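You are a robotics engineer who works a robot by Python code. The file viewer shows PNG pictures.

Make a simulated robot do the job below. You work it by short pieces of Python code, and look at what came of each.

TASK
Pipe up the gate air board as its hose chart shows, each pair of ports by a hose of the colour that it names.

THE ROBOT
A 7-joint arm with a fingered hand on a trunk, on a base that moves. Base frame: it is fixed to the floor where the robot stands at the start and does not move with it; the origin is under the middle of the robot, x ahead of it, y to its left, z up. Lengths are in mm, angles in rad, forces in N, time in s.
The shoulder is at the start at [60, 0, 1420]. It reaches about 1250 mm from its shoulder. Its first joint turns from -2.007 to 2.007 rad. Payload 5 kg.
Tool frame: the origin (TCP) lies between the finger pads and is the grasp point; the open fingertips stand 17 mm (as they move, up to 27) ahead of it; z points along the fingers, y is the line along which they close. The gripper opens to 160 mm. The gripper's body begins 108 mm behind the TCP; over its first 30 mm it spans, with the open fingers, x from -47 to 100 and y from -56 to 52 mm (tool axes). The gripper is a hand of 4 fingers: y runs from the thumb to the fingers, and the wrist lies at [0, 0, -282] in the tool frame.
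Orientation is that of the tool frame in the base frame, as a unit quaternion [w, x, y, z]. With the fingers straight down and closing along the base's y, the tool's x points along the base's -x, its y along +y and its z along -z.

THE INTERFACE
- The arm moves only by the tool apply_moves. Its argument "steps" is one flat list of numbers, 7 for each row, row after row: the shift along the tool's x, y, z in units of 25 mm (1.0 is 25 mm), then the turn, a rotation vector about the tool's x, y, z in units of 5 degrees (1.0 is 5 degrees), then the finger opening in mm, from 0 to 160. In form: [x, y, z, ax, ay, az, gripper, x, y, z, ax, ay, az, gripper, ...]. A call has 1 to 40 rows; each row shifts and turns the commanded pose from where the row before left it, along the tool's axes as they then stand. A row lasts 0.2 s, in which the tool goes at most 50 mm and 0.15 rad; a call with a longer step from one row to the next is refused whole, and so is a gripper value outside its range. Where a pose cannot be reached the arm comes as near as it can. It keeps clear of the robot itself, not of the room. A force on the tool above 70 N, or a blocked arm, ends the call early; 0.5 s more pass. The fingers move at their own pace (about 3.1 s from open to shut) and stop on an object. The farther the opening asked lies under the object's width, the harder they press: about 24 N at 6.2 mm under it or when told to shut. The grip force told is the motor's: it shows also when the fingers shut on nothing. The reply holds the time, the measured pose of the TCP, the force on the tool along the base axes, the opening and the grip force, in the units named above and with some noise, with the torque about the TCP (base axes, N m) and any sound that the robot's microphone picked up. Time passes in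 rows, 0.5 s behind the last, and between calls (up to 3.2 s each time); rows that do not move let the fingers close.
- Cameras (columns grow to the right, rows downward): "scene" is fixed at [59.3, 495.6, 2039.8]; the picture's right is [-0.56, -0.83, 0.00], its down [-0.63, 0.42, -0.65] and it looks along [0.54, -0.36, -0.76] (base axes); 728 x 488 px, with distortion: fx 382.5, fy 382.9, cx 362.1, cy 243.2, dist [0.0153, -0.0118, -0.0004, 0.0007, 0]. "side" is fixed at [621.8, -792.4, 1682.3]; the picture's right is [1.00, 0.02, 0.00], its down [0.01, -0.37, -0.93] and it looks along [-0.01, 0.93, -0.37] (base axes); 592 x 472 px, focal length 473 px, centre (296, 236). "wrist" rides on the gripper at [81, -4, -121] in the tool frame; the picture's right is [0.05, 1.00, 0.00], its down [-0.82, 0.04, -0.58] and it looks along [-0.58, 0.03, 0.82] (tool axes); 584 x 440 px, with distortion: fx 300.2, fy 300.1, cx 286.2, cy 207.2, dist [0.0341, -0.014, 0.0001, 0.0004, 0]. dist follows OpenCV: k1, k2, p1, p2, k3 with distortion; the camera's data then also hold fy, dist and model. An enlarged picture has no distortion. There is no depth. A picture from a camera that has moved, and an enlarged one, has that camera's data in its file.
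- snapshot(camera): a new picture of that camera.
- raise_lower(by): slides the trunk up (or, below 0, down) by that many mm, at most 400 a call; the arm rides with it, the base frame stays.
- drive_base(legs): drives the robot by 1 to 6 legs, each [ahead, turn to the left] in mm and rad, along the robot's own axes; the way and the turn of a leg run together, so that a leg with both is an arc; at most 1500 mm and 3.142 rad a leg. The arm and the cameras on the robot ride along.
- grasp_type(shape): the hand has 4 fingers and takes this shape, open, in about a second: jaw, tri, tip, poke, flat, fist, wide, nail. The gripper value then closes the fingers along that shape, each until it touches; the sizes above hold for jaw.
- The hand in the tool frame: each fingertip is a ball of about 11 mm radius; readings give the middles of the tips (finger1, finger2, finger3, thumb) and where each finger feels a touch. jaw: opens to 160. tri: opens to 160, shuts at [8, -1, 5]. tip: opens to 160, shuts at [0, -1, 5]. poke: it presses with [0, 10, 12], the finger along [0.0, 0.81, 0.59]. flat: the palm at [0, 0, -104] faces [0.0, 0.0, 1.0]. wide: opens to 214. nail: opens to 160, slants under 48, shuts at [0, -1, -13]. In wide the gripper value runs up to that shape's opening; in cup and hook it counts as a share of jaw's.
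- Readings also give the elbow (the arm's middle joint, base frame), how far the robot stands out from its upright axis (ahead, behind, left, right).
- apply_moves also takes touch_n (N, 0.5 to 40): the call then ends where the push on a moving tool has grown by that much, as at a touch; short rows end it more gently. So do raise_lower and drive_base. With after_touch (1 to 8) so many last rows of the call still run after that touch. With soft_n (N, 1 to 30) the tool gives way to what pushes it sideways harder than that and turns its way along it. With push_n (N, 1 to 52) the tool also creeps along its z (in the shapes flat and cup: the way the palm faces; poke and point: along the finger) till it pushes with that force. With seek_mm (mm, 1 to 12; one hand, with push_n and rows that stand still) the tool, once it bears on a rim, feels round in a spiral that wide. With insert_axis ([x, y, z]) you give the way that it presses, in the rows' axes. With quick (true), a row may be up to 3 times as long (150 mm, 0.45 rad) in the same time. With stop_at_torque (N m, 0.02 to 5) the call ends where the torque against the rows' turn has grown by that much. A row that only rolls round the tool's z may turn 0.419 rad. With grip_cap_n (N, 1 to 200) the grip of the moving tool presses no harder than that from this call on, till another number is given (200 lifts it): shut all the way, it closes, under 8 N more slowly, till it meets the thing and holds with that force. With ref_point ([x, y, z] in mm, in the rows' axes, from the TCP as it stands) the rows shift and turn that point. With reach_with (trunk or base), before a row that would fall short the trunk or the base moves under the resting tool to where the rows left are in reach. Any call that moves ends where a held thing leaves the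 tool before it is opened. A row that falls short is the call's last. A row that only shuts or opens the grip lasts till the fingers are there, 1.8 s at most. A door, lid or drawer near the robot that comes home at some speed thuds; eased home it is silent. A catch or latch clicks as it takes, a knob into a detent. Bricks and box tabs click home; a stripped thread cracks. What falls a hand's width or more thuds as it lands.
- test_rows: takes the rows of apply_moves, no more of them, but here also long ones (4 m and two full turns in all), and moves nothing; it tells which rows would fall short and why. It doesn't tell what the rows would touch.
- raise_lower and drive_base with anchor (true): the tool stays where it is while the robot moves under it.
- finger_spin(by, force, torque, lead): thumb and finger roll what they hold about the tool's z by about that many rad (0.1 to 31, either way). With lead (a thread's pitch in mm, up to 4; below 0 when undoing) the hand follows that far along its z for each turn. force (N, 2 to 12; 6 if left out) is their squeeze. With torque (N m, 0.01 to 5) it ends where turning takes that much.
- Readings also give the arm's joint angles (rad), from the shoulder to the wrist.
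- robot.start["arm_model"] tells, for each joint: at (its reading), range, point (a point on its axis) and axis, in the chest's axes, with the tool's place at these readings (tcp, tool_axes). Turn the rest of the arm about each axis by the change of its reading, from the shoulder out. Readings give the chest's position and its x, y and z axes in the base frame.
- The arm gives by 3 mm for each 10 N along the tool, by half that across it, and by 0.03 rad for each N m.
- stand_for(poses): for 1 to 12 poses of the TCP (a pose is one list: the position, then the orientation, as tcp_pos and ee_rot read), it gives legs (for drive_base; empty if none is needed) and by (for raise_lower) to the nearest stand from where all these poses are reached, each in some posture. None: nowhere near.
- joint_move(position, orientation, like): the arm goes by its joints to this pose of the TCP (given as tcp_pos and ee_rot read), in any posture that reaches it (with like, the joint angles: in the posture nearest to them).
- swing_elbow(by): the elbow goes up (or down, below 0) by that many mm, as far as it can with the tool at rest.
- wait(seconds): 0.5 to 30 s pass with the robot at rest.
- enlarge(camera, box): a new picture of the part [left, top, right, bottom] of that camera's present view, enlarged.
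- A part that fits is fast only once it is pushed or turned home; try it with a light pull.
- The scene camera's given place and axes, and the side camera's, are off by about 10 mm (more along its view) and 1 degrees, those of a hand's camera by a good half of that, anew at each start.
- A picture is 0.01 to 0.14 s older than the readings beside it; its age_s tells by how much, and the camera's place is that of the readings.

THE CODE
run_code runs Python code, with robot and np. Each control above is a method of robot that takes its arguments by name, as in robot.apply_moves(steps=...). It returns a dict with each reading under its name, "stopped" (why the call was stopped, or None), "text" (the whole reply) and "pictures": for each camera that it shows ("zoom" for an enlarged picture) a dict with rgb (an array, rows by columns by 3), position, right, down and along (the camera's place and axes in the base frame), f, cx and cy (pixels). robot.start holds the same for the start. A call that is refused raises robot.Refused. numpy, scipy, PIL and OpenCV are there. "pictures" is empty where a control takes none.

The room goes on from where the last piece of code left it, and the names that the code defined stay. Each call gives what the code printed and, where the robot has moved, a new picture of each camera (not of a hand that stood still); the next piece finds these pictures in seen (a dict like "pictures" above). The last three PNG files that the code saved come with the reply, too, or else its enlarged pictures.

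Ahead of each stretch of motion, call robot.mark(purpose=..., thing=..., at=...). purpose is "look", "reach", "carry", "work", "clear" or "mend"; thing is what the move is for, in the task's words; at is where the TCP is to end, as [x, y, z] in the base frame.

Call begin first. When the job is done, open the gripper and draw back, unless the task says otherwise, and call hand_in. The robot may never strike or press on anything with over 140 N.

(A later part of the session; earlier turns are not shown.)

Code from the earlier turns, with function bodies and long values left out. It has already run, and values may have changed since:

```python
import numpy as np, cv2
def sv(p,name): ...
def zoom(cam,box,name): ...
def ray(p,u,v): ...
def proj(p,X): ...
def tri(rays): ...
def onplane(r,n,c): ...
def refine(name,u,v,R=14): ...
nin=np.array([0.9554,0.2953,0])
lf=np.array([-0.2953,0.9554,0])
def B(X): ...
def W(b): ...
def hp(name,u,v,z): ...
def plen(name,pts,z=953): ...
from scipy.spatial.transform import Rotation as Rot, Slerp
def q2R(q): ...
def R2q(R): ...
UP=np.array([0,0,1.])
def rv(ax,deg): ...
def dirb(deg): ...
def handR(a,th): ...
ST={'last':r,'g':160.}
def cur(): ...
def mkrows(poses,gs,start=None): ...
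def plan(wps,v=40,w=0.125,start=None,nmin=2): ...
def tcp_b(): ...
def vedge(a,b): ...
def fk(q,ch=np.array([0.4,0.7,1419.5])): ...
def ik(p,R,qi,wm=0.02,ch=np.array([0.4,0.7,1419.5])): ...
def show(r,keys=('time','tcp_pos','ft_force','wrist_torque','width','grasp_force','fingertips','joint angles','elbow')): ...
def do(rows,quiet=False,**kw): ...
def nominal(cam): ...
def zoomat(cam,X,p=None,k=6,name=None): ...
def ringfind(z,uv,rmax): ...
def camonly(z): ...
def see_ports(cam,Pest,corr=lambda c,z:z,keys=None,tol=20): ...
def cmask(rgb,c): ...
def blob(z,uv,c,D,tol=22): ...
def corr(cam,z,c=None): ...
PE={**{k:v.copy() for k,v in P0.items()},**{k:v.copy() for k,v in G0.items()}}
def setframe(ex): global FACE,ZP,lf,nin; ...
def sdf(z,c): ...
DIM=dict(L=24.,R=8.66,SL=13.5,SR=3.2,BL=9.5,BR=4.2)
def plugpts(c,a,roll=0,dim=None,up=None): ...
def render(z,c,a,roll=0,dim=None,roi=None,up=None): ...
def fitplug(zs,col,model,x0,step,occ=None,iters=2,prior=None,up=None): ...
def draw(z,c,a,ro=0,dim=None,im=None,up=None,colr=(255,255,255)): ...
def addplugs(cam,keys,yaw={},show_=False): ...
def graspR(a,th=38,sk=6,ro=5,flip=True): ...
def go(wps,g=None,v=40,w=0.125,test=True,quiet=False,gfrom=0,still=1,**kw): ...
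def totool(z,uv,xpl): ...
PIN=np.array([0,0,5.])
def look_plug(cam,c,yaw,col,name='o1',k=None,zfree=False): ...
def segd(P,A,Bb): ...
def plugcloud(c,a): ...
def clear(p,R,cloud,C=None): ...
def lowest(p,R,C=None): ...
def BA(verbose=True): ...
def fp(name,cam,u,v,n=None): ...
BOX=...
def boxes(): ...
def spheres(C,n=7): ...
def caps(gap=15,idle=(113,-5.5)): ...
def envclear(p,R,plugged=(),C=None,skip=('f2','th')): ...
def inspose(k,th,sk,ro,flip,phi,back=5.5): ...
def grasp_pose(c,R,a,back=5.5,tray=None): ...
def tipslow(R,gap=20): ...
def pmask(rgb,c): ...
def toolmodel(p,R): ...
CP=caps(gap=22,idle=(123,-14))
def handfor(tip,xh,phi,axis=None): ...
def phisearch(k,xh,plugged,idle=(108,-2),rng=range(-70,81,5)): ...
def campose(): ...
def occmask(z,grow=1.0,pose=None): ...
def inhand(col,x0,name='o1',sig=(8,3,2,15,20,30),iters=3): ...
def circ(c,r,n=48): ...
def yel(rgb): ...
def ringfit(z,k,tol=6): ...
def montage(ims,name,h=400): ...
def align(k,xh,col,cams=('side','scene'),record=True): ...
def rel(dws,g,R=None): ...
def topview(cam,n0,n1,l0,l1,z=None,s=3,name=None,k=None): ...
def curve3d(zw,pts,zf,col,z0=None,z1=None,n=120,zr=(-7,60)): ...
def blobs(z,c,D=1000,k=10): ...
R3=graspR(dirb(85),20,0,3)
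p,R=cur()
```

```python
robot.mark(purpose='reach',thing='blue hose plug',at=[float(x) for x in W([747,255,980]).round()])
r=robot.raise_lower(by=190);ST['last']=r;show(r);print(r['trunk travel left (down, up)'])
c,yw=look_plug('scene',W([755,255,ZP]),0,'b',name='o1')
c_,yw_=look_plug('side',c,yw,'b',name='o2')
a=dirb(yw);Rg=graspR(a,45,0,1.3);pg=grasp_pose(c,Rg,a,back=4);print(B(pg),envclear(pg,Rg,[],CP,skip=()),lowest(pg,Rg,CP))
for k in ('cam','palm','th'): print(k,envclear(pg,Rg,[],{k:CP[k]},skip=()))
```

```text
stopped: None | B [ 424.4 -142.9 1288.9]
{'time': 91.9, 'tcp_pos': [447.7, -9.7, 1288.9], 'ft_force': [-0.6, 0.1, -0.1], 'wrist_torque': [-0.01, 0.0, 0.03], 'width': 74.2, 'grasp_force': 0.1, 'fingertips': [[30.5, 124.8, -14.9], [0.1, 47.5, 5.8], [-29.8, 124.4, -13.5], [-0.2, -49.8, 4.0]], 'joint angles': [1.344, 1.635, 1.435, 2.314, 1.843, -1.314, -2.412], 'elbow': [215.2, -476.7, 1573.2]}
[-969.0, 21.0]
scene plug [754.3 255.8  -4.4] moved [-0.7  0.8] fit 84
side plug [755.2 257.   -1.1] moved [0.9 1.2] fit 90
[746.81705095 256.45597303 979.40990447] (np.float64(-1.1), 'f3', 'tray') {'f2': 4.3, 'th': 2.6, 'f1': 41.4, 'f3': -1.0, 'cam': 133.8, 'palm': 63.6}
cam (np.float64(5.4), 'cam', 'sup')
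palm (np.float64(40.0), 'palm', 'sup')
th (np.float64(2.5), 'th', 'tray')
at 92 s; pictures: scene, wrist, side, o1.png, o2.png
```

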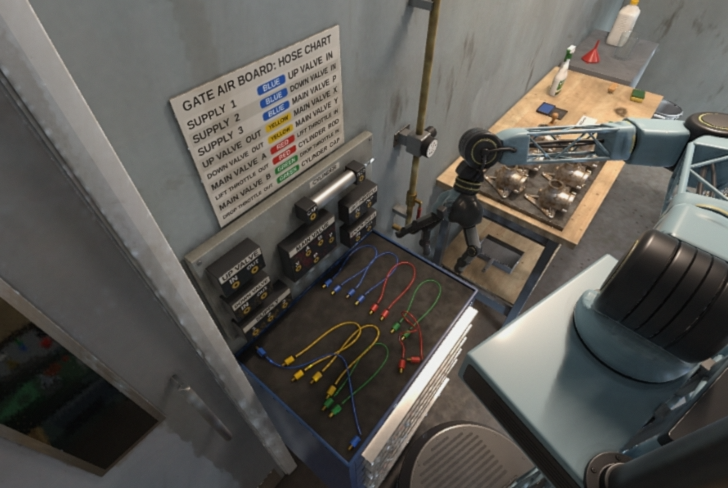

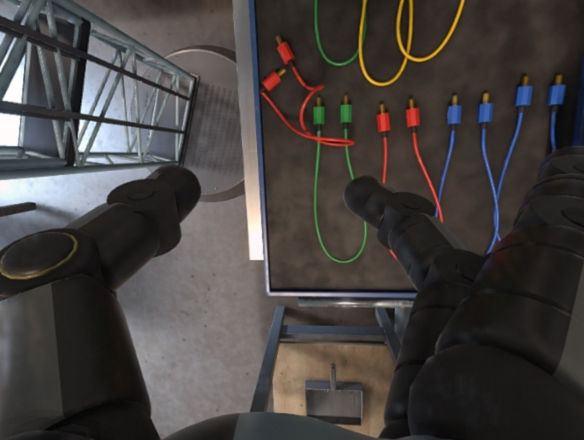

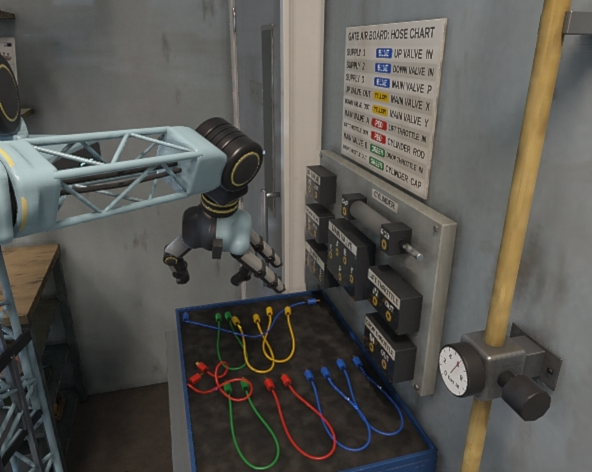

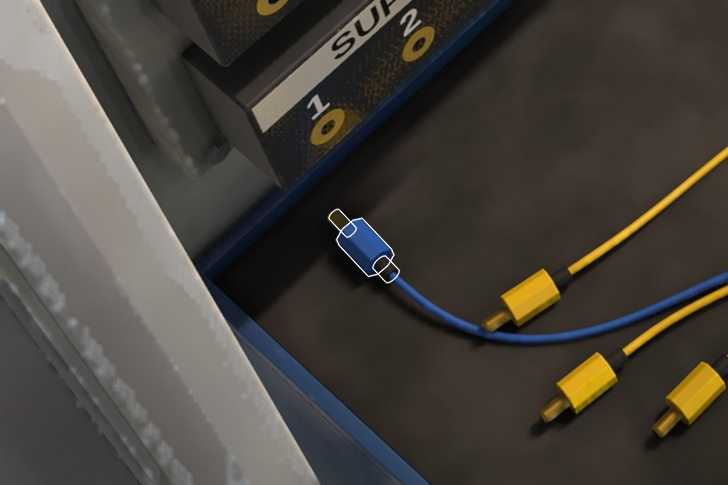

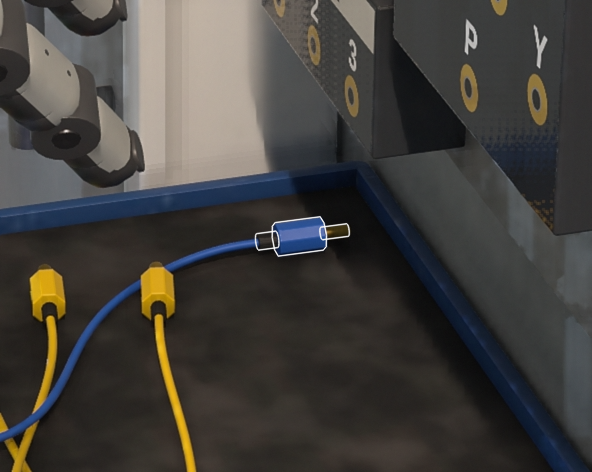

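```python
print(addplugs('wrist',['b2b','b3a','b3b','r2a','r2b']))
def cur(): return campose()
yw=-2.5;c=(c+c_)/2;a=dirb(yw);Rg=graspR(a,45,0,1.3);pg=grasp_pose(c,Rg,a,back=4)
p,R=cur();S_=Slerp([0,1],Rot.from_matrix([R,Rg]))
wps=[(W([650,200,1080]),S_(.85).as_matrix()),(pg+UP*22-a*18,Rg)]
ps=plan(wps);print([float(envclear(a_,b_,[],CP,skip=())[0]) for a_,b_ in ps])
r=go(wps,g=24)
c,yw=look_plug('wrist',c,yw,'b',name='o1')
print(see_ports('wrist',{k:PE[k] for k in('S1','S2','S3')},corr,tol=8))
```

```text
[('b2b', [-0.5, -0.2], np.float64(87.7), 20), ('b3a', [-0.3, -0.3], np.float64(89.8), 28), ('b3b', [-0.2, -0.8], np.float64(89.7), 41), ('r2a', [-0.3, -0.5], np.float64(96.8), 29), ('r2b', [-0.3, -0.6], np.float64(96.1), 17)]
[177.3, 165.1, 148.3, 134.0, 120.5, 107.8, 95.9, 84.9, 74.7, 65.3, 57.4, 56.1, 45.4, 26.1, 25.9, 19.2, 15.1]
stopped: None | B [729.4 259.3 998.8]
{'time': 97.4, 'tcp_pos': [618.8, 465.2, 998.8], 'ft_force': [1.6, -0.6, -0.9], 'wrist_torque': [0.01, -0.01, 0.02], 'width': 22.5, 'grasp_force': 0.2, 'fingertips': [[30.3, 123.4, -13.4], [0.1, 22.1, 6.5], [-29.8, 121.8, -12.0], [-0.6, -24.9, 4.7]], 'joint angles': [0.037, 1.93, 1.023, 1.721, 0.279, -1.316, 0.347], 'elbow': [517.4, 20.1, 1415.9]}
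["joints allow a turn about the tool's z of: [0.0, -6.109]"]
err [ 0.2  1.7 -2.6] [-0.08  0.57  0.27]
wrist plug [752.4 256.4  -3.2] moved [-2.3 -0. ] fit 17
[]
at 97 s; pictures: scene, wrist, side, o1.png
```

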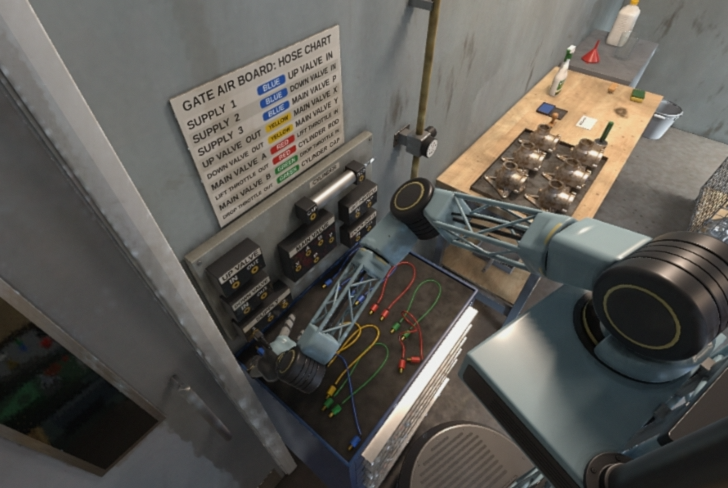

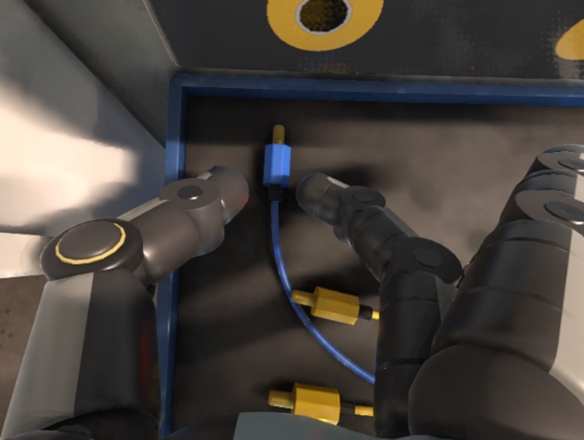

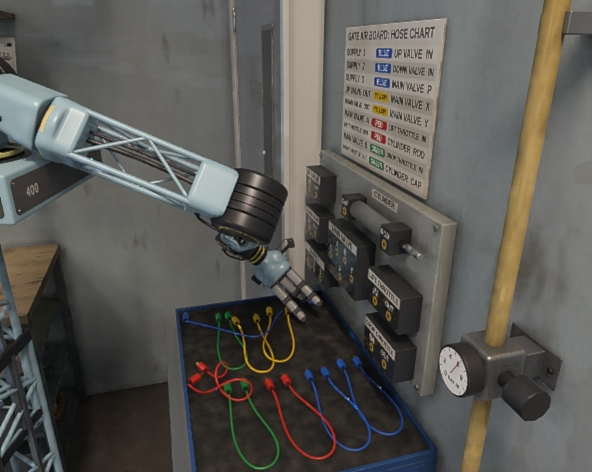

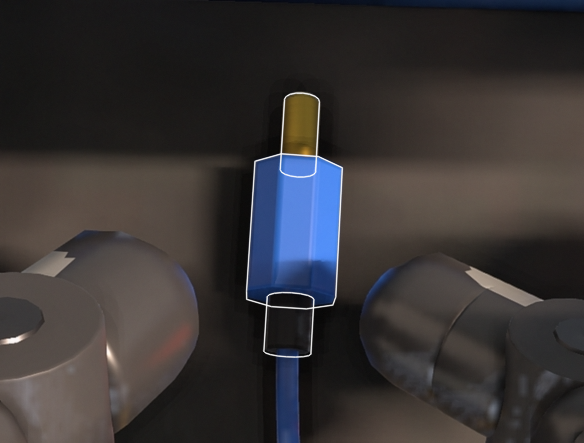

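```python
def settle_pinch(pg,Rg,g=23,cap=3.5,push=3.5):
    r=go([(pg+UP*2.5,Rg)],g=g,v=14,w=.1,still=0,quiet=True)
    dn=[float(x) for x in Rg.T@(-UP)]
    r=do([0,0,0,0,0,0,g]*4+[0,0,0,0,0,0,0],push_n=push,insert_axis=dn,grip_cap_n=cap)
    return r
a=dirb(yw);Rg=graspR(a,44,0,0.9);pg=grasp_pose(c,Rg,a,back=4.5)
r=settle_pinch(pg,Rg)
if r['width']>5:
    robot.mark(purpose='carry',thing='blue hose plug to the tray rim for a deeper grip',at=[float(x) for x in W([650,318,981]).round()])
    r=do(rel([[-1,0,3],[-4,0,6],[-9,1,8],[-14,4,8],[-14,6,4],[-8,4,1],[0,0,0]],0))
    xh=inhand('b',[-2,0.5,13,44,0,0])
```

```text
stopped: None | B [744.3 257.1 978.6]
{'time': 100.4, 'tcp_pos': [633.6, 467.5, 978.6], 'ft_force': [-0.8, -0.4, 2.4], 'wrist_torque': [-0.17, -0.05, 0.07], 'width': 9.1, 'grasp_force': 3.9, 'fingertips': [[30.0, 118.3, -9.5], [-0.3, 16.7, 7.3], [-30.6, 121.2, -12.6], [-0.8, -18.3, 3.8]], 'joint angles': [-0.009, 1.901, 0.979, 1.653, 0.316, -1.258, 0.407], 'elbow': [522.4, 41.4, 1429.2]}
['mean force: [0.3, 0.37, 2.0]', 'touch: [-, [-3.0, 8.4, 8.7], [-37.1, 121.3, -4.7], [-5.4, -12.7, 12.2]]', "joints allow a turn about the tool's z of: [0.0, -5.934]"]
stopped: stopped in row 7: the held thing left the tool; the commanded pose is now the measured one | B [ 695.5  270.8 1008.3]
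{'time': 102.4, 'tcp_pos': [583.0, 466.0, 1008.3], 'ft_force': [-0.4, 0.4, 0.5], 'wrist_torque': [-0.02, 0.04, 0.0], 'width': 0.0, 'grasp_force': 3.3, 'fingertips': [[30.1, 123.3, -14.2], [0.5, 10.6, 6.9], [-29.0, 125.1, -15.0], [0.1, -10.4, 4.9]], 'joint angles': [-0.01, 1.883, 0.981, 1.785, 0.319, -1.375, 0.45], 'elbow': [528.0, 40.1, 1434.7]}
["joints allow a turn about the tool's z of: [0.0, -6.283]", 'stopped in row 7: the held thing left the tool; the commanded pose is now the measured one']
in hand [-14.2  -6.8  13.1  63.3  -8.4  -4.7] fit 64 tip [718.4 278.5 979.5] pitch -19.0 yaw 5.2
at 102 s; pictures: scene, wrist, side, o1.png
```

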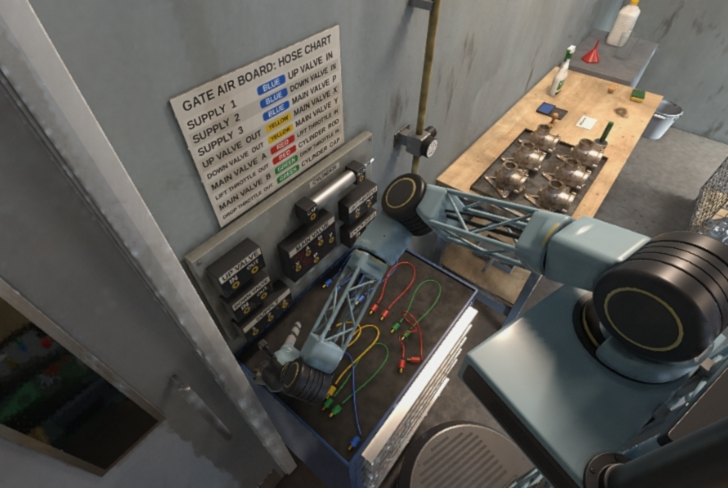

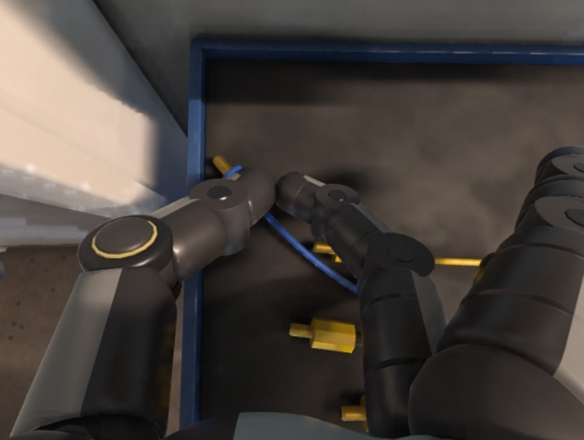

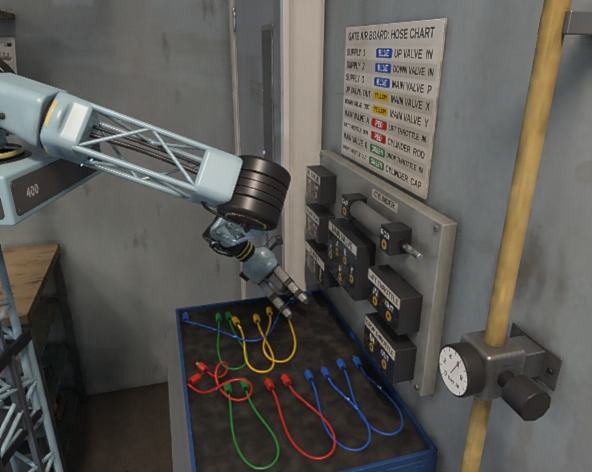

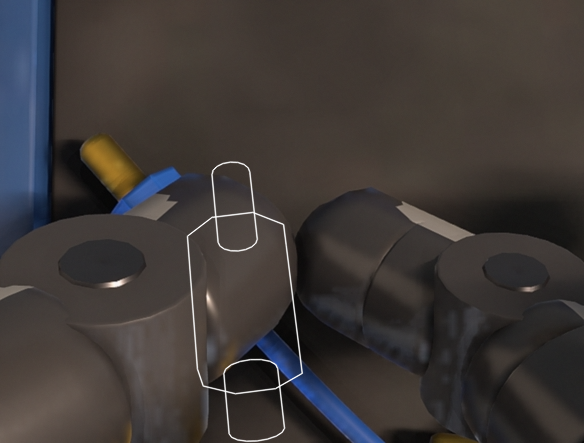

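```python
zw=corr('wrist',zoomat('wrist',toolmodel(*campose())(np.array([-2,0.5,13,44,0,0]))[0]+toolmodel(*campose())(np.array([-2,0.5,13,44,0,0]))[1]*3,corr('wrist',nominal('wrist')),k=3.5))
tp=onplane(ray(zw,92,143),UP,ZP);hs=onplane(ray(zw,268,342),UP,ZP);a=(tp-hs)/np.linalg.norm(tp-hs);c=tp-a*25.7;yw=np.degrees(np.arctan2(a@lf,a@nin));print(B(c),yw)
zz=corr('wrist',nominal('wrist'))
for q in [(192,60),(187,140),(183,320),(181,410),(204,70),(200,300),(199,410)]: print(q,B(onplane(ray(zz,*q),UP,970.4)).round(1),B(onplane(ray(zz,*q),UP,960.4)).round(1))
robot.mark(purpose='mend',thing='blue hose plug',at=[float(x) for x in c.round()])
Rg=graspR(a,33,0,-2.3);pg=grasp_pose(c,Rg,a,back=4)
print([envclear(pg,Rg,[],{k:CP[k]},skip=()) for k in('cam','palm','th','f1')])
r=go([(pg+UP*20,Rg)],g=22,v=20)
c,yw=look_plug('wrist',c,yw,'b',name='o1')
zoom('wrist',[120,20,420,320],'o2')
```

```text
[707.90998128 287.3208991  968.39198442] 40.427912419452426
(192, 60) [793.5 320.  970.4] [800.3 322.5 960.4]
(187, 140) [738.7 322.  970.4] [742.6 324.6 960.4]
(183, 320) [630.1 321.2 970.4] [628.1 323.8 960.4]
(181, 410) [583.3 320.6 970.4] [578.8 323.2 960.4]
(204, 70) [786.6 312.2 970.4] [793.1 314.2 960.4]
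(200, 300) [640.8 311.9 970.4] [639.4 314.  960.4]
(199, 410) [582.7 310.9 970.4] [578.2 313.  960.4]
[(np.float64(17.9), 'cam', 'sup'), (np.float64(32.7), 'palm', 'sup'), (np.float64(3.2), 'th', 'tray'), (np.float64(-10.9), 'f1', 'plate')]
stopped: None | B [700.5 284.  999.8]
{'time': 104.5, 'tcp_pos': [583.8, 480.1, 999.8], 'ft_force': [-6.8, -3.6, -5.1], 'wrist_torque': [0.59, -0.28, -0.58], 'width': 22.1, 'grasp_force': 0.1, 'fingertips': [[30.1, 123.3, -14.2], [0.2, 21.2, 6.5], [-29.0, 125.1, -15.0], [-0.3, -24.4, 4.6]], 'joint angles': [0.042, 1.63, 0.796, 1.761, 0.449, -0.552, -0.023], 'elbow': [557.1, 11.3, 1552.6]}
['touch: [[41.2, 73.6, -81.0], -, -, -]', "joints allow a turn about the tool's z of: [1.047, -5.76]"]
err [-2.4  1.1  0.7] [ 1.02 -0.48 -0.8 ]
wrist plug [708.7 286.2  40.6] moved [ 0.8 -1.1] fit 14
at 104 s; pictures: scene, wrist, side, o1.png, o2.png
```

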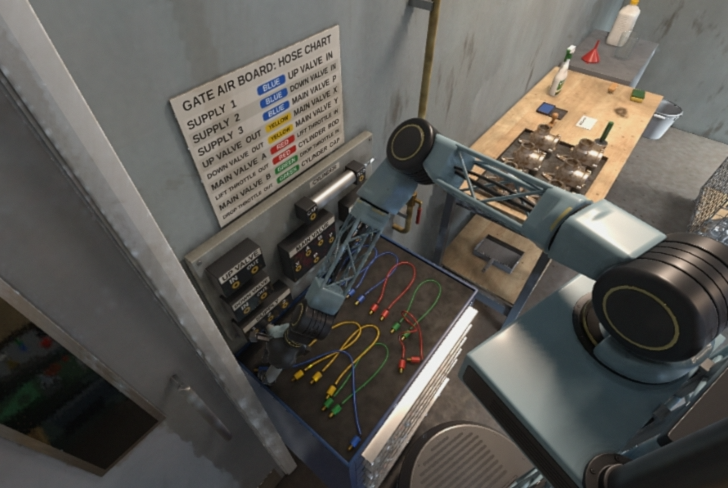

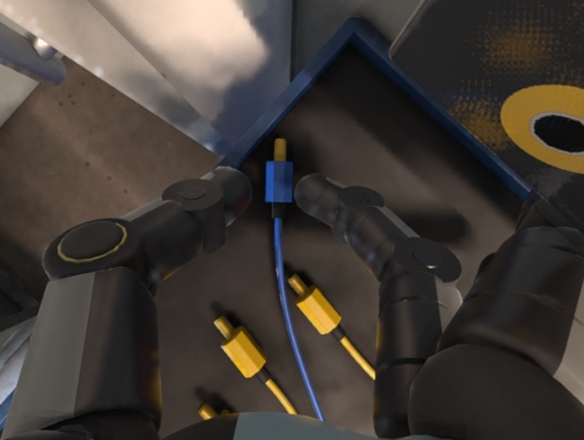

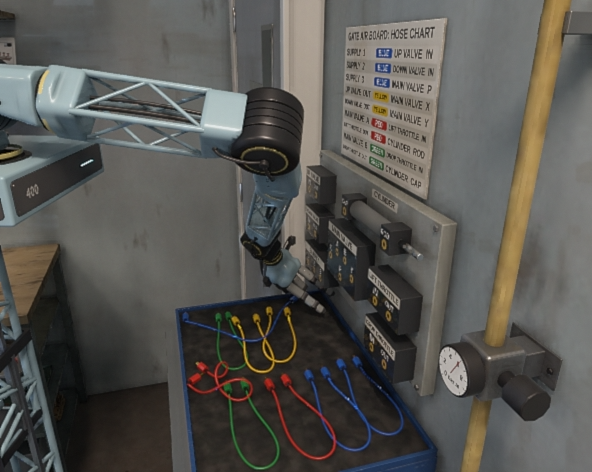

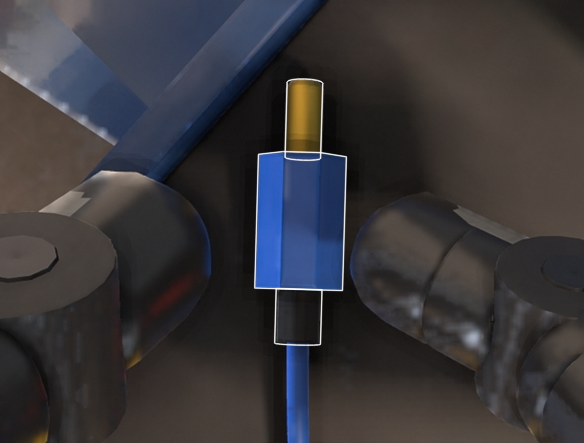

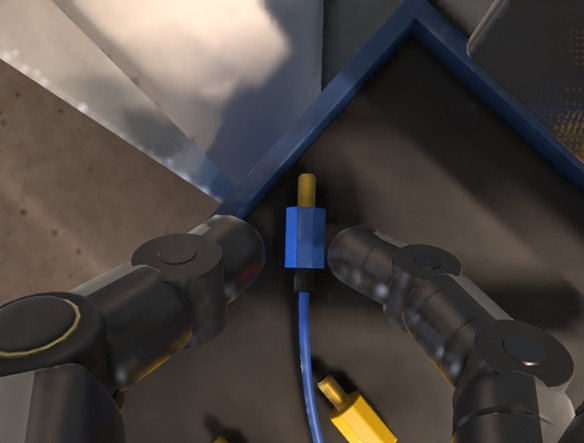

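```python
RIMZ=970.4
def boxes():
    o={k:(np.array([FACE-1.5,v[0],v[2]]),np.array([900,v[1],v[3]])) for k,v in BOX.items()}
    o['tube']=(np.array([FACE+8,-270,1335]),np.array([900,0,1378]));o['plate']=(np.array([FACE+54,-325,1030]),np.array([1200,305,1430]));o['wall']=(np.array([812,-900,0]),np.array([1200,900,3000]))
    o['frame']=(np.array([695,347,0]),np.array([1200,900,3000]));o['tray']=(np.array([354,-345,0]),np.array([900,321,960.4]))
    o['pipe']=(np.array([680,-600,900]),np.array([900,-440,3000]))
    o['rimL']=(np.array([354,313,900]),np.array([808,321,RIMZ]));o['rimB']=(np.array([799,-345,900]),np.array([808,321,RIMZ]));o['rimF']=(np.array([354,-345,900]),np.array([362,321,RIMZ]));o['rimR']=(np.array([354,-345,900]),np.array([808,-337,RIMZ]))
    return o
def caps(gap=15,idle=(123,-14)):
    f=np.array([0,10+gap/2,6.]);t=np.array([0,-12.5-gap/2,4.]);A=lambda *x:np.array(x,float)
    C={'f2':[(f,A(0,37+gap/6,-12.6),10),(A(0,37+gap/6,-12.6),A(0,54,-51.5),12),(A(0,54,-51.5),A(0,36,-105),14)],
       'th':[(t,A(0,-31-gap/6,-19),12),(A(0,-31-gap/6,-19),A(0,-57,-52),14),(A(0,-57,-52),A(0,-30,-108),16)]}
    u=(123-idle[0])/25.;pip=A(0,80-6*min(u,1.5),-62+4*min(u,1.5));dip=A(0,107-13*u,-33+12*min(u,1.1))
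    for nm,x in [('f1',30),('f3',-30)]:
        X=A(x,0,0);tp=A(x,idle[0],idle[1]);d=(tp-dip-X);d/=np.linalg.norm(d)
        C[nm]=[(tp,dip+X,9.5),(dip+X,pip+X,12),(pip+X,A(x,40,-105),15),(tp+d*9+A(3,0,0),tp+d*9-A(3,0,0),4)]
    C['cam']=[(A(86,-4,-125),A(45,0,-140),16)]
    C['palm']=[(A(-18,-10,-135),A(18,-10,-135),36),(A(-18,20,-135),A(18,20,-135),34),(A(0,0,-150),A(0,0,-290),42),(A(-55,0,-135),A(-45,0,-165),12)]
    return C
CP=caps(gap=22)
def env(p,R,C=None,plugged=(),skip=()):
    C=C or CP;return {k:(float(v[0]),v[2]) for k in C for v in [envclear(p,R,plugged,{k:C[k]},skip=skip)]}
p,R=cur();print('now',env(p,R))
a=dirb(32);Rg=graspR(a,33,0,-2.2);pg=grasp_pose(c,Rg,a,back=3.5);print(env(pg,Rg))
robot.mark(purpose='reach',thing='blue hose plug',at=[float(x) for x in pg.round()])
r=go([(pg+UP*6,Rg)],g=23,v=14,w=.08)
c,yw=look_plug('wrist',c,yw,'b',name='o1')
```

```text
now {'f2': (23.1, 'tray'), 'th': (17.0, 'rimL'), 'f1': (-1.9, 'plate'), 'f3': (16.7, 'tray'), 'cam': (21.3, 'sup'), 'palm': (36.5, 'sup')}
{'f2': (2.9, 'tray'), 'th': (-1.0, 'rimL'), 'f1': (15.6, 'wall'), 'f3': (-2.2, 'tray'), 'cam': (15.9, 'sup'), 'palm': (38.7, 'sup')}
stopped: None | B [706.8 285.3 985.4]
{'time': 105.8, 'tcp_pos': [589.4, 483.2, 985.4], 'ft_force': [-0.4, -0.2, 0.1], 'wrist_torque': [-0.05, -0.02, 0.02], 'width': 22.7, 'grasp_force': 0.1, 'fingertips': [[30.3, 123.3, -12.6], [0.2, 21.2, 6.5], [-29.0, 125.1, -15.0], [-0.3, -24.4, 4.6]], 'joint angles': [0.009, 1.656, 0.808, 1.73, 0.513, -0.634, 0.024], 'elbow': [558.1, 27.3, 1540.0]}
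["joints allow a turn about the tool's z of: [0.873, -5.585]"]
err [3.3 2.5 0.3] [-0.66  0.52  0.9 ]
wrist plug [708.  286.5  40.7] moved [-0.7  0.3] fit 15
at 106 s; pictures: scene, wrist, side, o1.png
```

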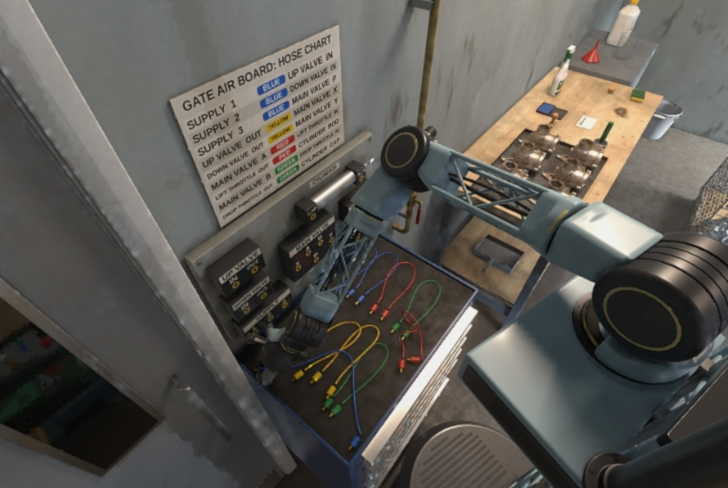

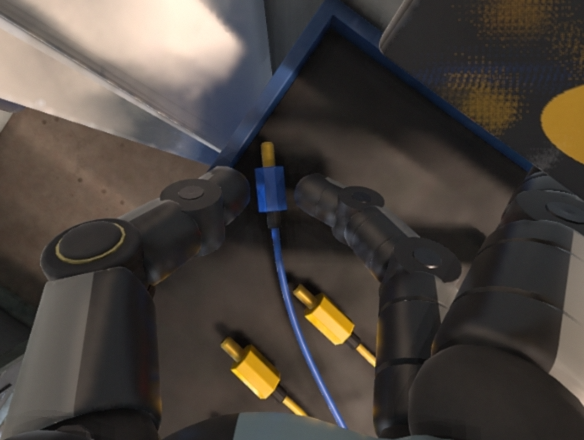

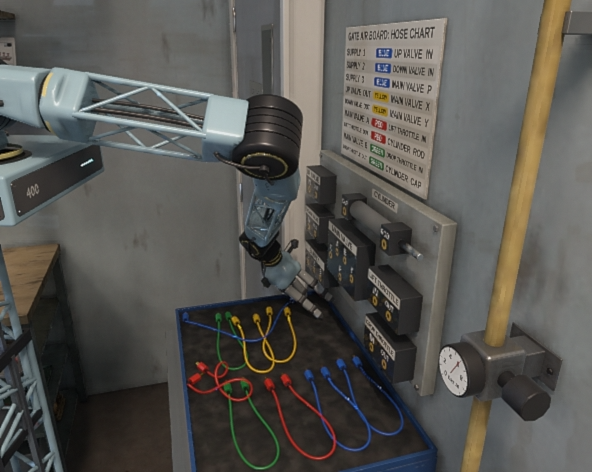

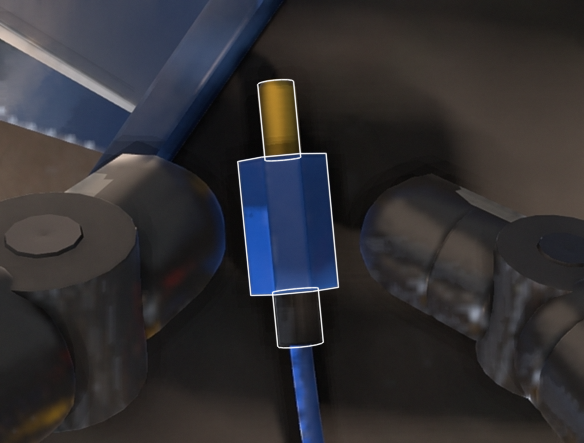

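```python
a=dirb(35);Rg=graspR(a,32,0,-2.2);pg=grasp_pose(c,Rg,a,back=4)+Rg[:,1]*2;print(env(pg,Rg))
r=settle_pinch(pg,Rg,g=22,cap=8)
xh=inhand('b',[-2,0.5,13,32,-5,0])
```

```text
{'f2': (2.8, 'tray'), 'th': (1.1, 'rimL'), 'f1': (10.0, 'wall'), 'f3': (-1.7, 'tray'), 'cam': (13.4, 'sup'), 'palm': (33.9, 'sup')}
stopped: None | B [705.8 281.9 981.1]
{'time': 109.0, 'tcp_pos': [589.5, 479.7, 981.1], 'ft_force': [0.4, -1.4, 3.7], 'wrist_torque': [-0.28, -0.22, -0.02], 'width': 10.4, 'grasp_force': 7.7, 'fingertips': [[29.8, 111.0, -3.1], [1.0, 15.7, 5.8], [-30.4, 119.5, -10.1], [0.2, -16.1, 4.4]], 'joint angles': [-0.002, 1.648, 0.787, 1.719, 0.518, -0.602, 0.0], 'elbow': [553.7, 31.9, 1542.2]}
['mean force: [0.79, -0.74, 2.73]', 'touch: [-, [-2.2, 8.1, 8.9], [-35.3, 119.0, -2.6], [-2.7, -8.4, 8.6]]', "joints allow a turn about the tool's z of: [0.873, -5.585]"]
in hand [-1.5  0.8 13.4 33.5 -0.8 -1.7] fit 63 tip [729.7 298.6 965.4] pitch -1.9 yaw 35.9
at 109 s; pictures: scene, wrist, side, o1.png
```

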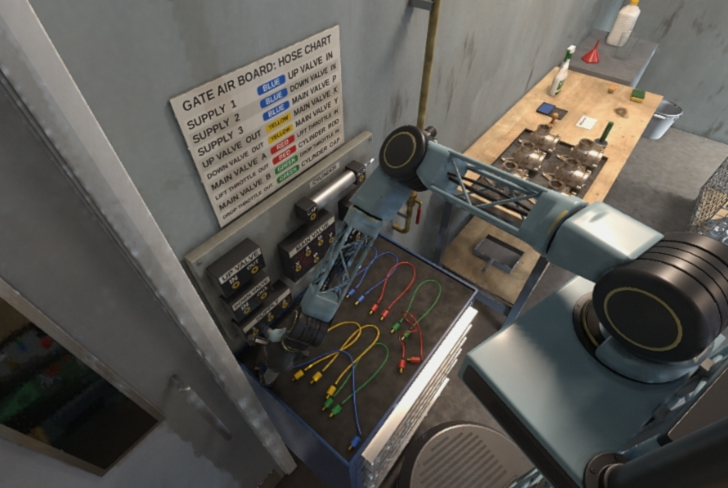

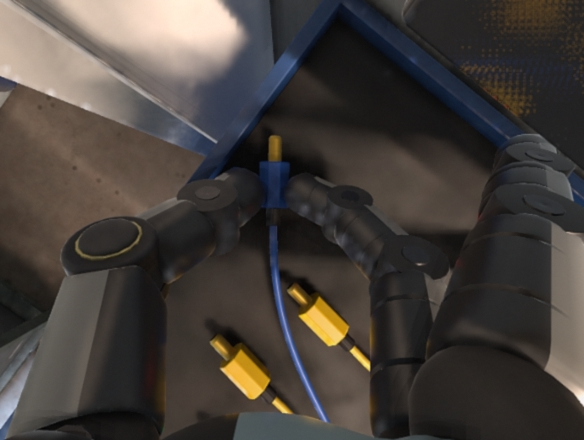

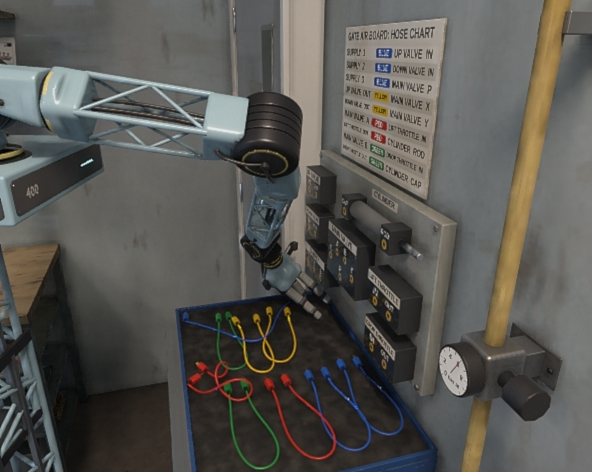

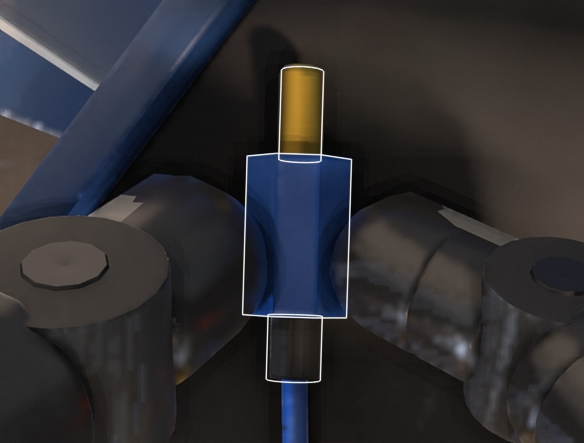

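```python
robot.mark(purpose='carry',thing='blue hose plug to the tray rim for a deeper grip',at=[float(x) for x in W([670,317,992]).round()])
def pose_for(c,a,xh,phi):
    return handfor(c+a*(12+DIM['SL']),xh,phi,axis=a)
p,R=cur();c0=p+R@xh[:3]
wps=[pose_for(c0+W([-3,0,9]),dirb(33),xh,-2),pose_for(W([693,303,988]),dirb(16),xh,-8),pose_for(W([676,317,RIMZ+8+6]),dirb(0),xh,-12)]
ps=plan(wps,v=9,w=.07);CH=caps(idle=(92,5))
for a_,b_ in ps[::2]+[ps[-1]]: print(env(a_,b_,CH))
```

```text
{'f2': (4.9, 'tray'), 'th': (4.4, 'rimL'), 'f1': (15.5, 'sup'), 'f3': (-14.4, 'tray'), 'cam': (16.1, 'sup'), 'palm': (36.5, 'sup')}
{'f2': (16.3, 'tray'), 'th': (7.8, 'rimL'), 'f1': (17.0, 'sup'), 'f3': (0.9, 'tray'), 'cam': (30.5, 'sup'), 'palm': (53.2, 'sup')}
{'f2': (23.9, 'tray'), 'th': (10.1, 'rimL'), 'f1': (21.2, 'sup'), 'f3': (12.1, 'tray'), 'cam': (19.6, 'frame'), 'palm': (49.9, 'frame')}
{'f2': (26.4, 'rimL'), 'th': (11.6, 'rimL'), 'f1': (32.5, 'sup'), 'f3': (18.3, 'tray'), 'cam': (5.8, 'frame'), 'palm': (44.0, 'frame')}
{'f2': (21.8, 'rimL'), 'th': (10.4, 'frame'), 'f1': (44.9, 'sup'), 'f3': (20.9, 'tray'), 'cam': (2.2, 'frame'), 'palm': (44.4, 'frame')}
{'f2': (17.2, 'rimL'), 'th': (11.6, 'frame'), 'f1': (53.5, 'tray'), 'f3': (20.9, 'tray'), 'cam': (5.8, 'frame'), 'palm': (47.9, 'frame')}
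{'f2': (16.6, 'rimL'), 'th': (11.9, 'frame'), 'f1': (53.3, 'tray'), 'f3': (20.7, 'tray'), 'cam': (6.3, 'frame'), 'palm': (48.4, 'frame')}
at 109 s; pictures: none, as the robot has not moved
```

```python
wps=[pose_for(c0+W([-3,0,9]),dirb(33),xh,-1),pose_for(W([687,302,988]),dirb(16),xh,-5),pose_for(W([664,317,RIMZ+8+6]),dirb(0),xh,-10)]
ps=plan(wps,v=10,w=.07);print([min(v[0] for k,v in env(a_,b_,CH).items() if k!='f3') for a_,b_ in ps])
r=go(wps,v=10,w=.07)
xh=inhand('b',xh)
zoom('wrist',[170,40,400,330],'o2')
zoomat('side',W([664,317,985]),corr('side',nominal('side')),k=10,name='o3')
```

```text
[4.5, 7.2, 8.5, 9.6, 11.3, 12.6, 12.6, 12.6, 12.7, 14.0, 14.2, 14.3]
stopped: None | B [659.4 320.9 996.9]
{'time': 111.8, 'tcp_pos': [533.6, 503.1, 996.9], 'ft_force': [0.0, 0.3, -0.7], 'wrist_torque': [-0.01, -0.01, 0.03], 'width': 8.9, 'grasp_force': 4.0, 'fingertips': [[30.2, 107.3, -0.6], [0.0, 15.5, 6.0], [-30.5, 105.7, -1.8], [0.4, -14.4, 4.2]], 'joint angles': [-0.209, 1.792, 0.972, 1.698, 0.674, -1.353, 0.377], 'elbow': [524.0, 135.0, 1480.4]}
['touch: [-, [-1.8, 7.2, 8.8], -, [-2.5, -6.4, 9.0]]', "joints allow a turn about the tool's z of: [0.524, -6.283]"]
err [1.5 1.1 0.8] [ 0.45  0.14 -0.03]
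in hand [-1.8  0.2 13.8 34.3 -2.6  3.6] fit 89 tip [690.3 318.4 983.6] pitch -1.1 yaw 1.6
at 112 s; pictures: scene, wrist, side, o1.png, o2.png, o3.png
```

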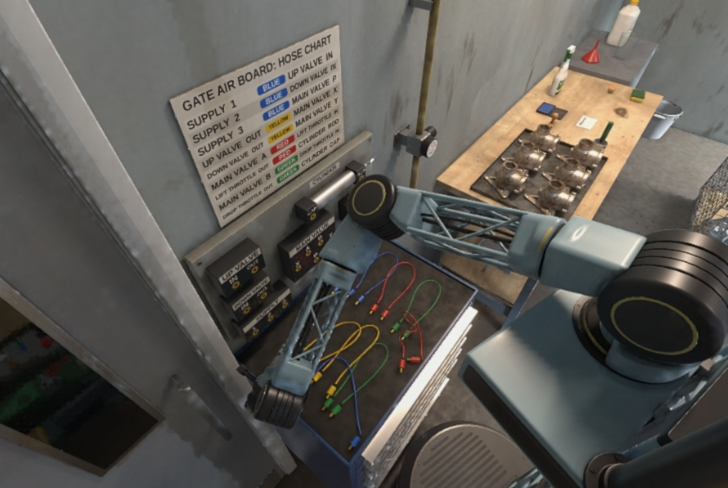

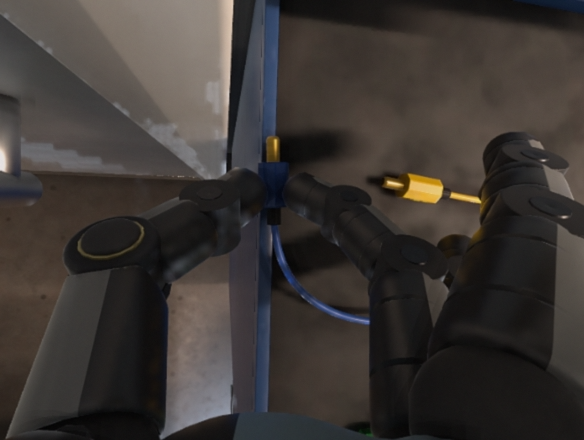

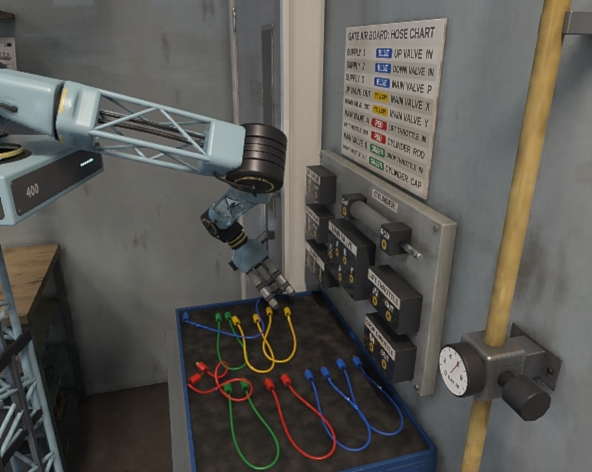

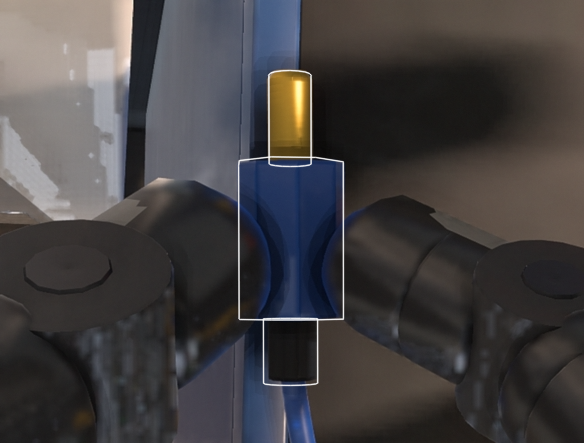

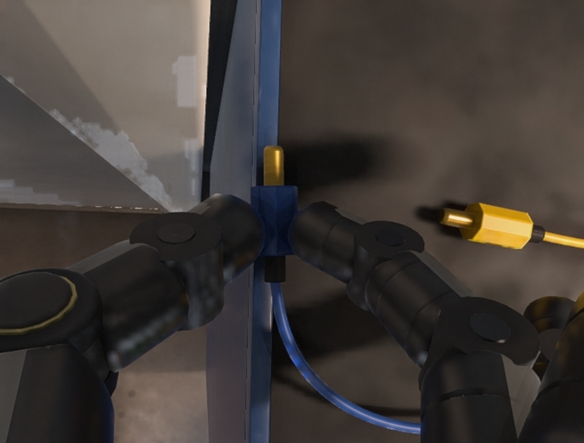

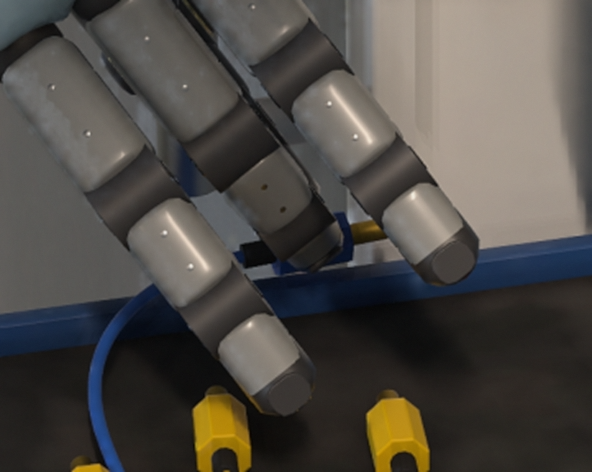

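```python
p,R=campose();md=toolmodel(p,R);zw=corr('wrist',zoomat('wrist',md(np.array([-1.5,0.8,13.4,33.5,-0.8,-1.7]))[0]+md(np.array([-1.5,0.8,13.4,33.5,-0.8,-1.7]))[1]*3,corr('wrist',nominal('wrist')),k=3.5))
ed=[B(onplane(ray(zw,*q),UP,RIMZ))[1] for q in [(254,30),(301,30)]];print(ed,B(p+R@xh[:3]))
dl=np.mean(ed)-B(p+R@xh[:3])[1]
robot.mark(purpose='work',thing='seat the blue hose plug deeper in the pinch on the tray rim',at=[float(x) for x in W([660,319,981]).round()])
r=do(rel([[0,dl,-2]]+[[0,0,-1.5]]*6,0),touch_n=2.5,grip_cap_n=3)
xh=inhand('b',xh)
```

```text
[np.float64(322.55889469347966), np.float64(314.6732277204528)] [664.63034652 317.66098722 984.11283099]
stopped: stopped in row 6: the force on the tool changed by as much as was asked; the commanded pose now lies on the row's line, as far along as the tool got | B [659.1 322.2 991.4]
{'time': 113.4, 'tcp_pos': [532.9, 504.2, 991.4], 'ft_force': [0.2, 0.1, -0.5], 'wrist_torque': [0.01, 0.0, -0.02], 'width': 9.4, 'grasp_force': 3.7, 'fingertips': [[30.5, 109.5, -4.4], [0.0, 15.5, 6.0], [-30.2, 108.9, -4.0], [0.1, -15.5, 3.6]], 'joint angles': [-0.215, 1.798, 0.969, 1.689, 0.672, -1.349, 0.379], 'elbow': [520.8, 138.6, 1479.2]}
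['touch: [-, [-1.5, 6.9, 8.8], -, [-2.0, -5.9, 8.5]]', "joints allow a turn about the tool's z of: [0.524, -6.283]", "stopped in row 6: the force on the tool changed by as much as was asked; the commanded pose now lies on the row's line, as far along as the tool got"]
in hand [-2.1 -0.  14.3 33.7 -2.7  7.9] fit 53 tip [690.7 321.3 978.4] pitch -0.5 yaw 1.9
at 113 s; pictures: scene, wrist, side, o1.png
```

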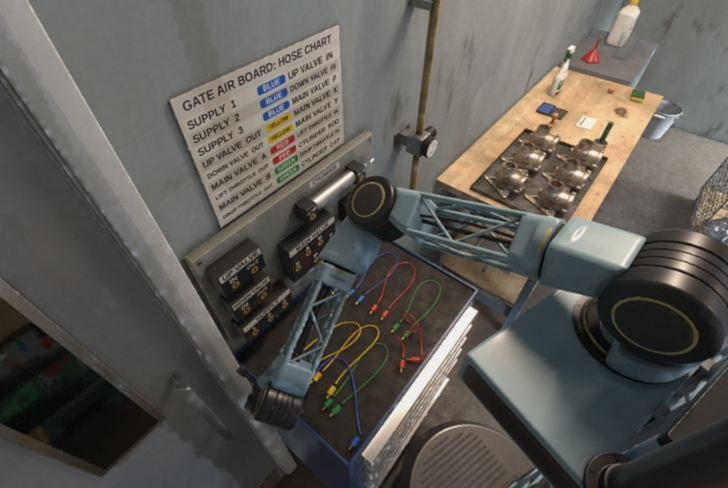

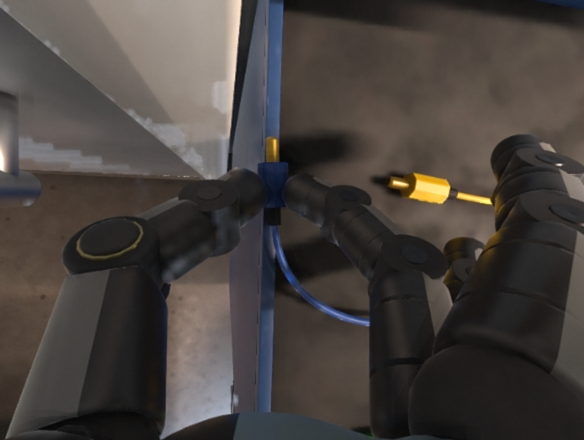

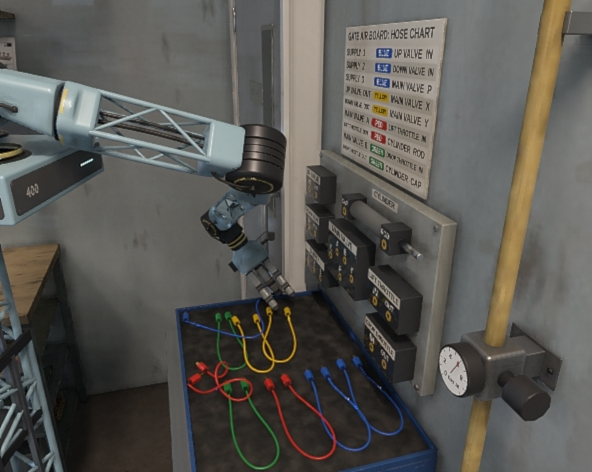

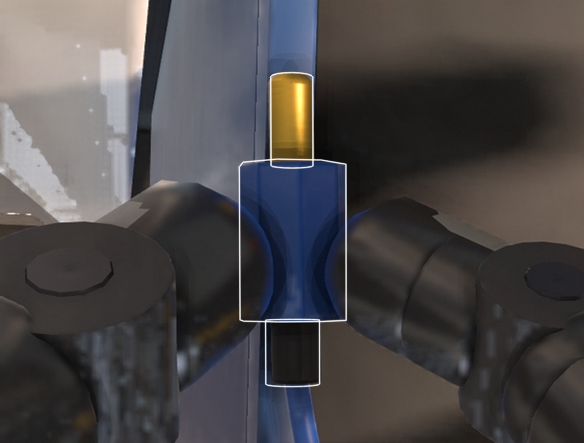

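```python
def seat_poses(xh,c,a,phi0,phi1,th1=62,n=9,back=4.5,extra=0.8):
    t0=np.radians(xh[3]);a0=np.array([np.cos(t0),0,np.sin(t0)]);d0=np.array([-np.sin(t0),0,np.cos(t0)])
    o=xh[:3]-PIN;s0,e0=o@a0,o@d0;out=[]
    for u in np.arange(1,n+1)/n:
        th=xh[3]+(th1-xh[3])*u;t=np.radians(th);w=min(1,u*1.5)
        ce=PIN+(s0+(back-s0)*u)*np.array([np.cos(t),0,np.sin(t)])+(e0+(-extra-e0)*w)*np.array([-np.sin(t),0,np.cos(t)])+[0,xh[1],0]
        x=np.r_[ce,th,xh[4],0];out.append(pose_for(c,a,x,phi0+(phi1-phi0)*u))
    return out,x
p,R=campose();c,a,_,_=toolmodel(p,R)(xh)
ps,xt=seat_poses(xh,c,a,-10,-17)
print(xt.round(1),np.linalg.norm(pose_for(c,a,xh,-10)[0]-p),Rot.from_matrix(R.T@pose_for(c,a,xh,-10)[1]).magnitude())
print(env(*ps[-1],caps(idle=(109,-3))));rows=mkrows(ps+[ps[-1]],[0]*(len(ps)+1));t=robot.test_rows(steps=rows)['text'];print(t)
if t.startswith('every'):
    r=do(rows,touch_n=15)
    xh=inhand('b',xt)
    zoomat('side',W([664,317,980]),corr('side',nominal('side')),k=10,name='o3')
```

```text
[ 2.8 -0.   8.6 62.  -2.7  0. ] 0.21290217508713716 0.016338237420461914
{'f2': (4.6, 'rimL'), 'th': (7.3, 'rimL'), 'f1': (60.0, 'tray'), 'f3': (8.2, 'tray'), 'cam': (92.5, 'frame'), 'palm': (12.7, 'rimL')}
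every row is in reach
fingertips at the last pose, as now bent (base frame): [[569.0, 408.0, 1030.0], [540.0, 489.0, 981.0], [545.0, 390.0, 979.0], [529.0, 518.0, 975.0]]
stopped: stopped in row 8: the force on the tool changed by as much as was asked; the commanded pose now lies on the row's line, as far along as the tool got | B [656.6 322.1 985.9]
{'time': 115.5, 'tcp_pos': [530.5, 503.4, 985.9], 'ft_force': [-0.2, -0.4, 0.2], 'wrist_torque': [-0.04, -0.02, -0.02], 'width': 11.0, 'grasp_force': 2.6, 'fingertips': [[30.5, 109.5, -4.4], [-0.6, 17.9, 7.5], [-30.2, 108.9, -4.0], [0.1, -17.8, 4.6]], 'joint angles': [-0.307, 1.836, 0.827, 1.693, 0.363, -1.522, 0.592], 'elbow': [504.8, 171.4, 1453.8]}
['touch: [-, [-2.1, 8.7, 8.0], -, [-2.9, -7.0, 6.9]]', "joints allow a turn about the tool's z of: [0.349, -5.061]", "stopped in row 8: the force on the tool changed by as much as was asked; the commanded pose now lies on the row's line, as far along as the tool got"]
in hand [ 2.3  1.2  9.3 49.  -3.1  0. ] fit 81 tip [691.  322.2 982.7] pitch 2.8 yaw 3.2
at 116 s; pictures: scene, wrist, side, o1.png, o3.png
```

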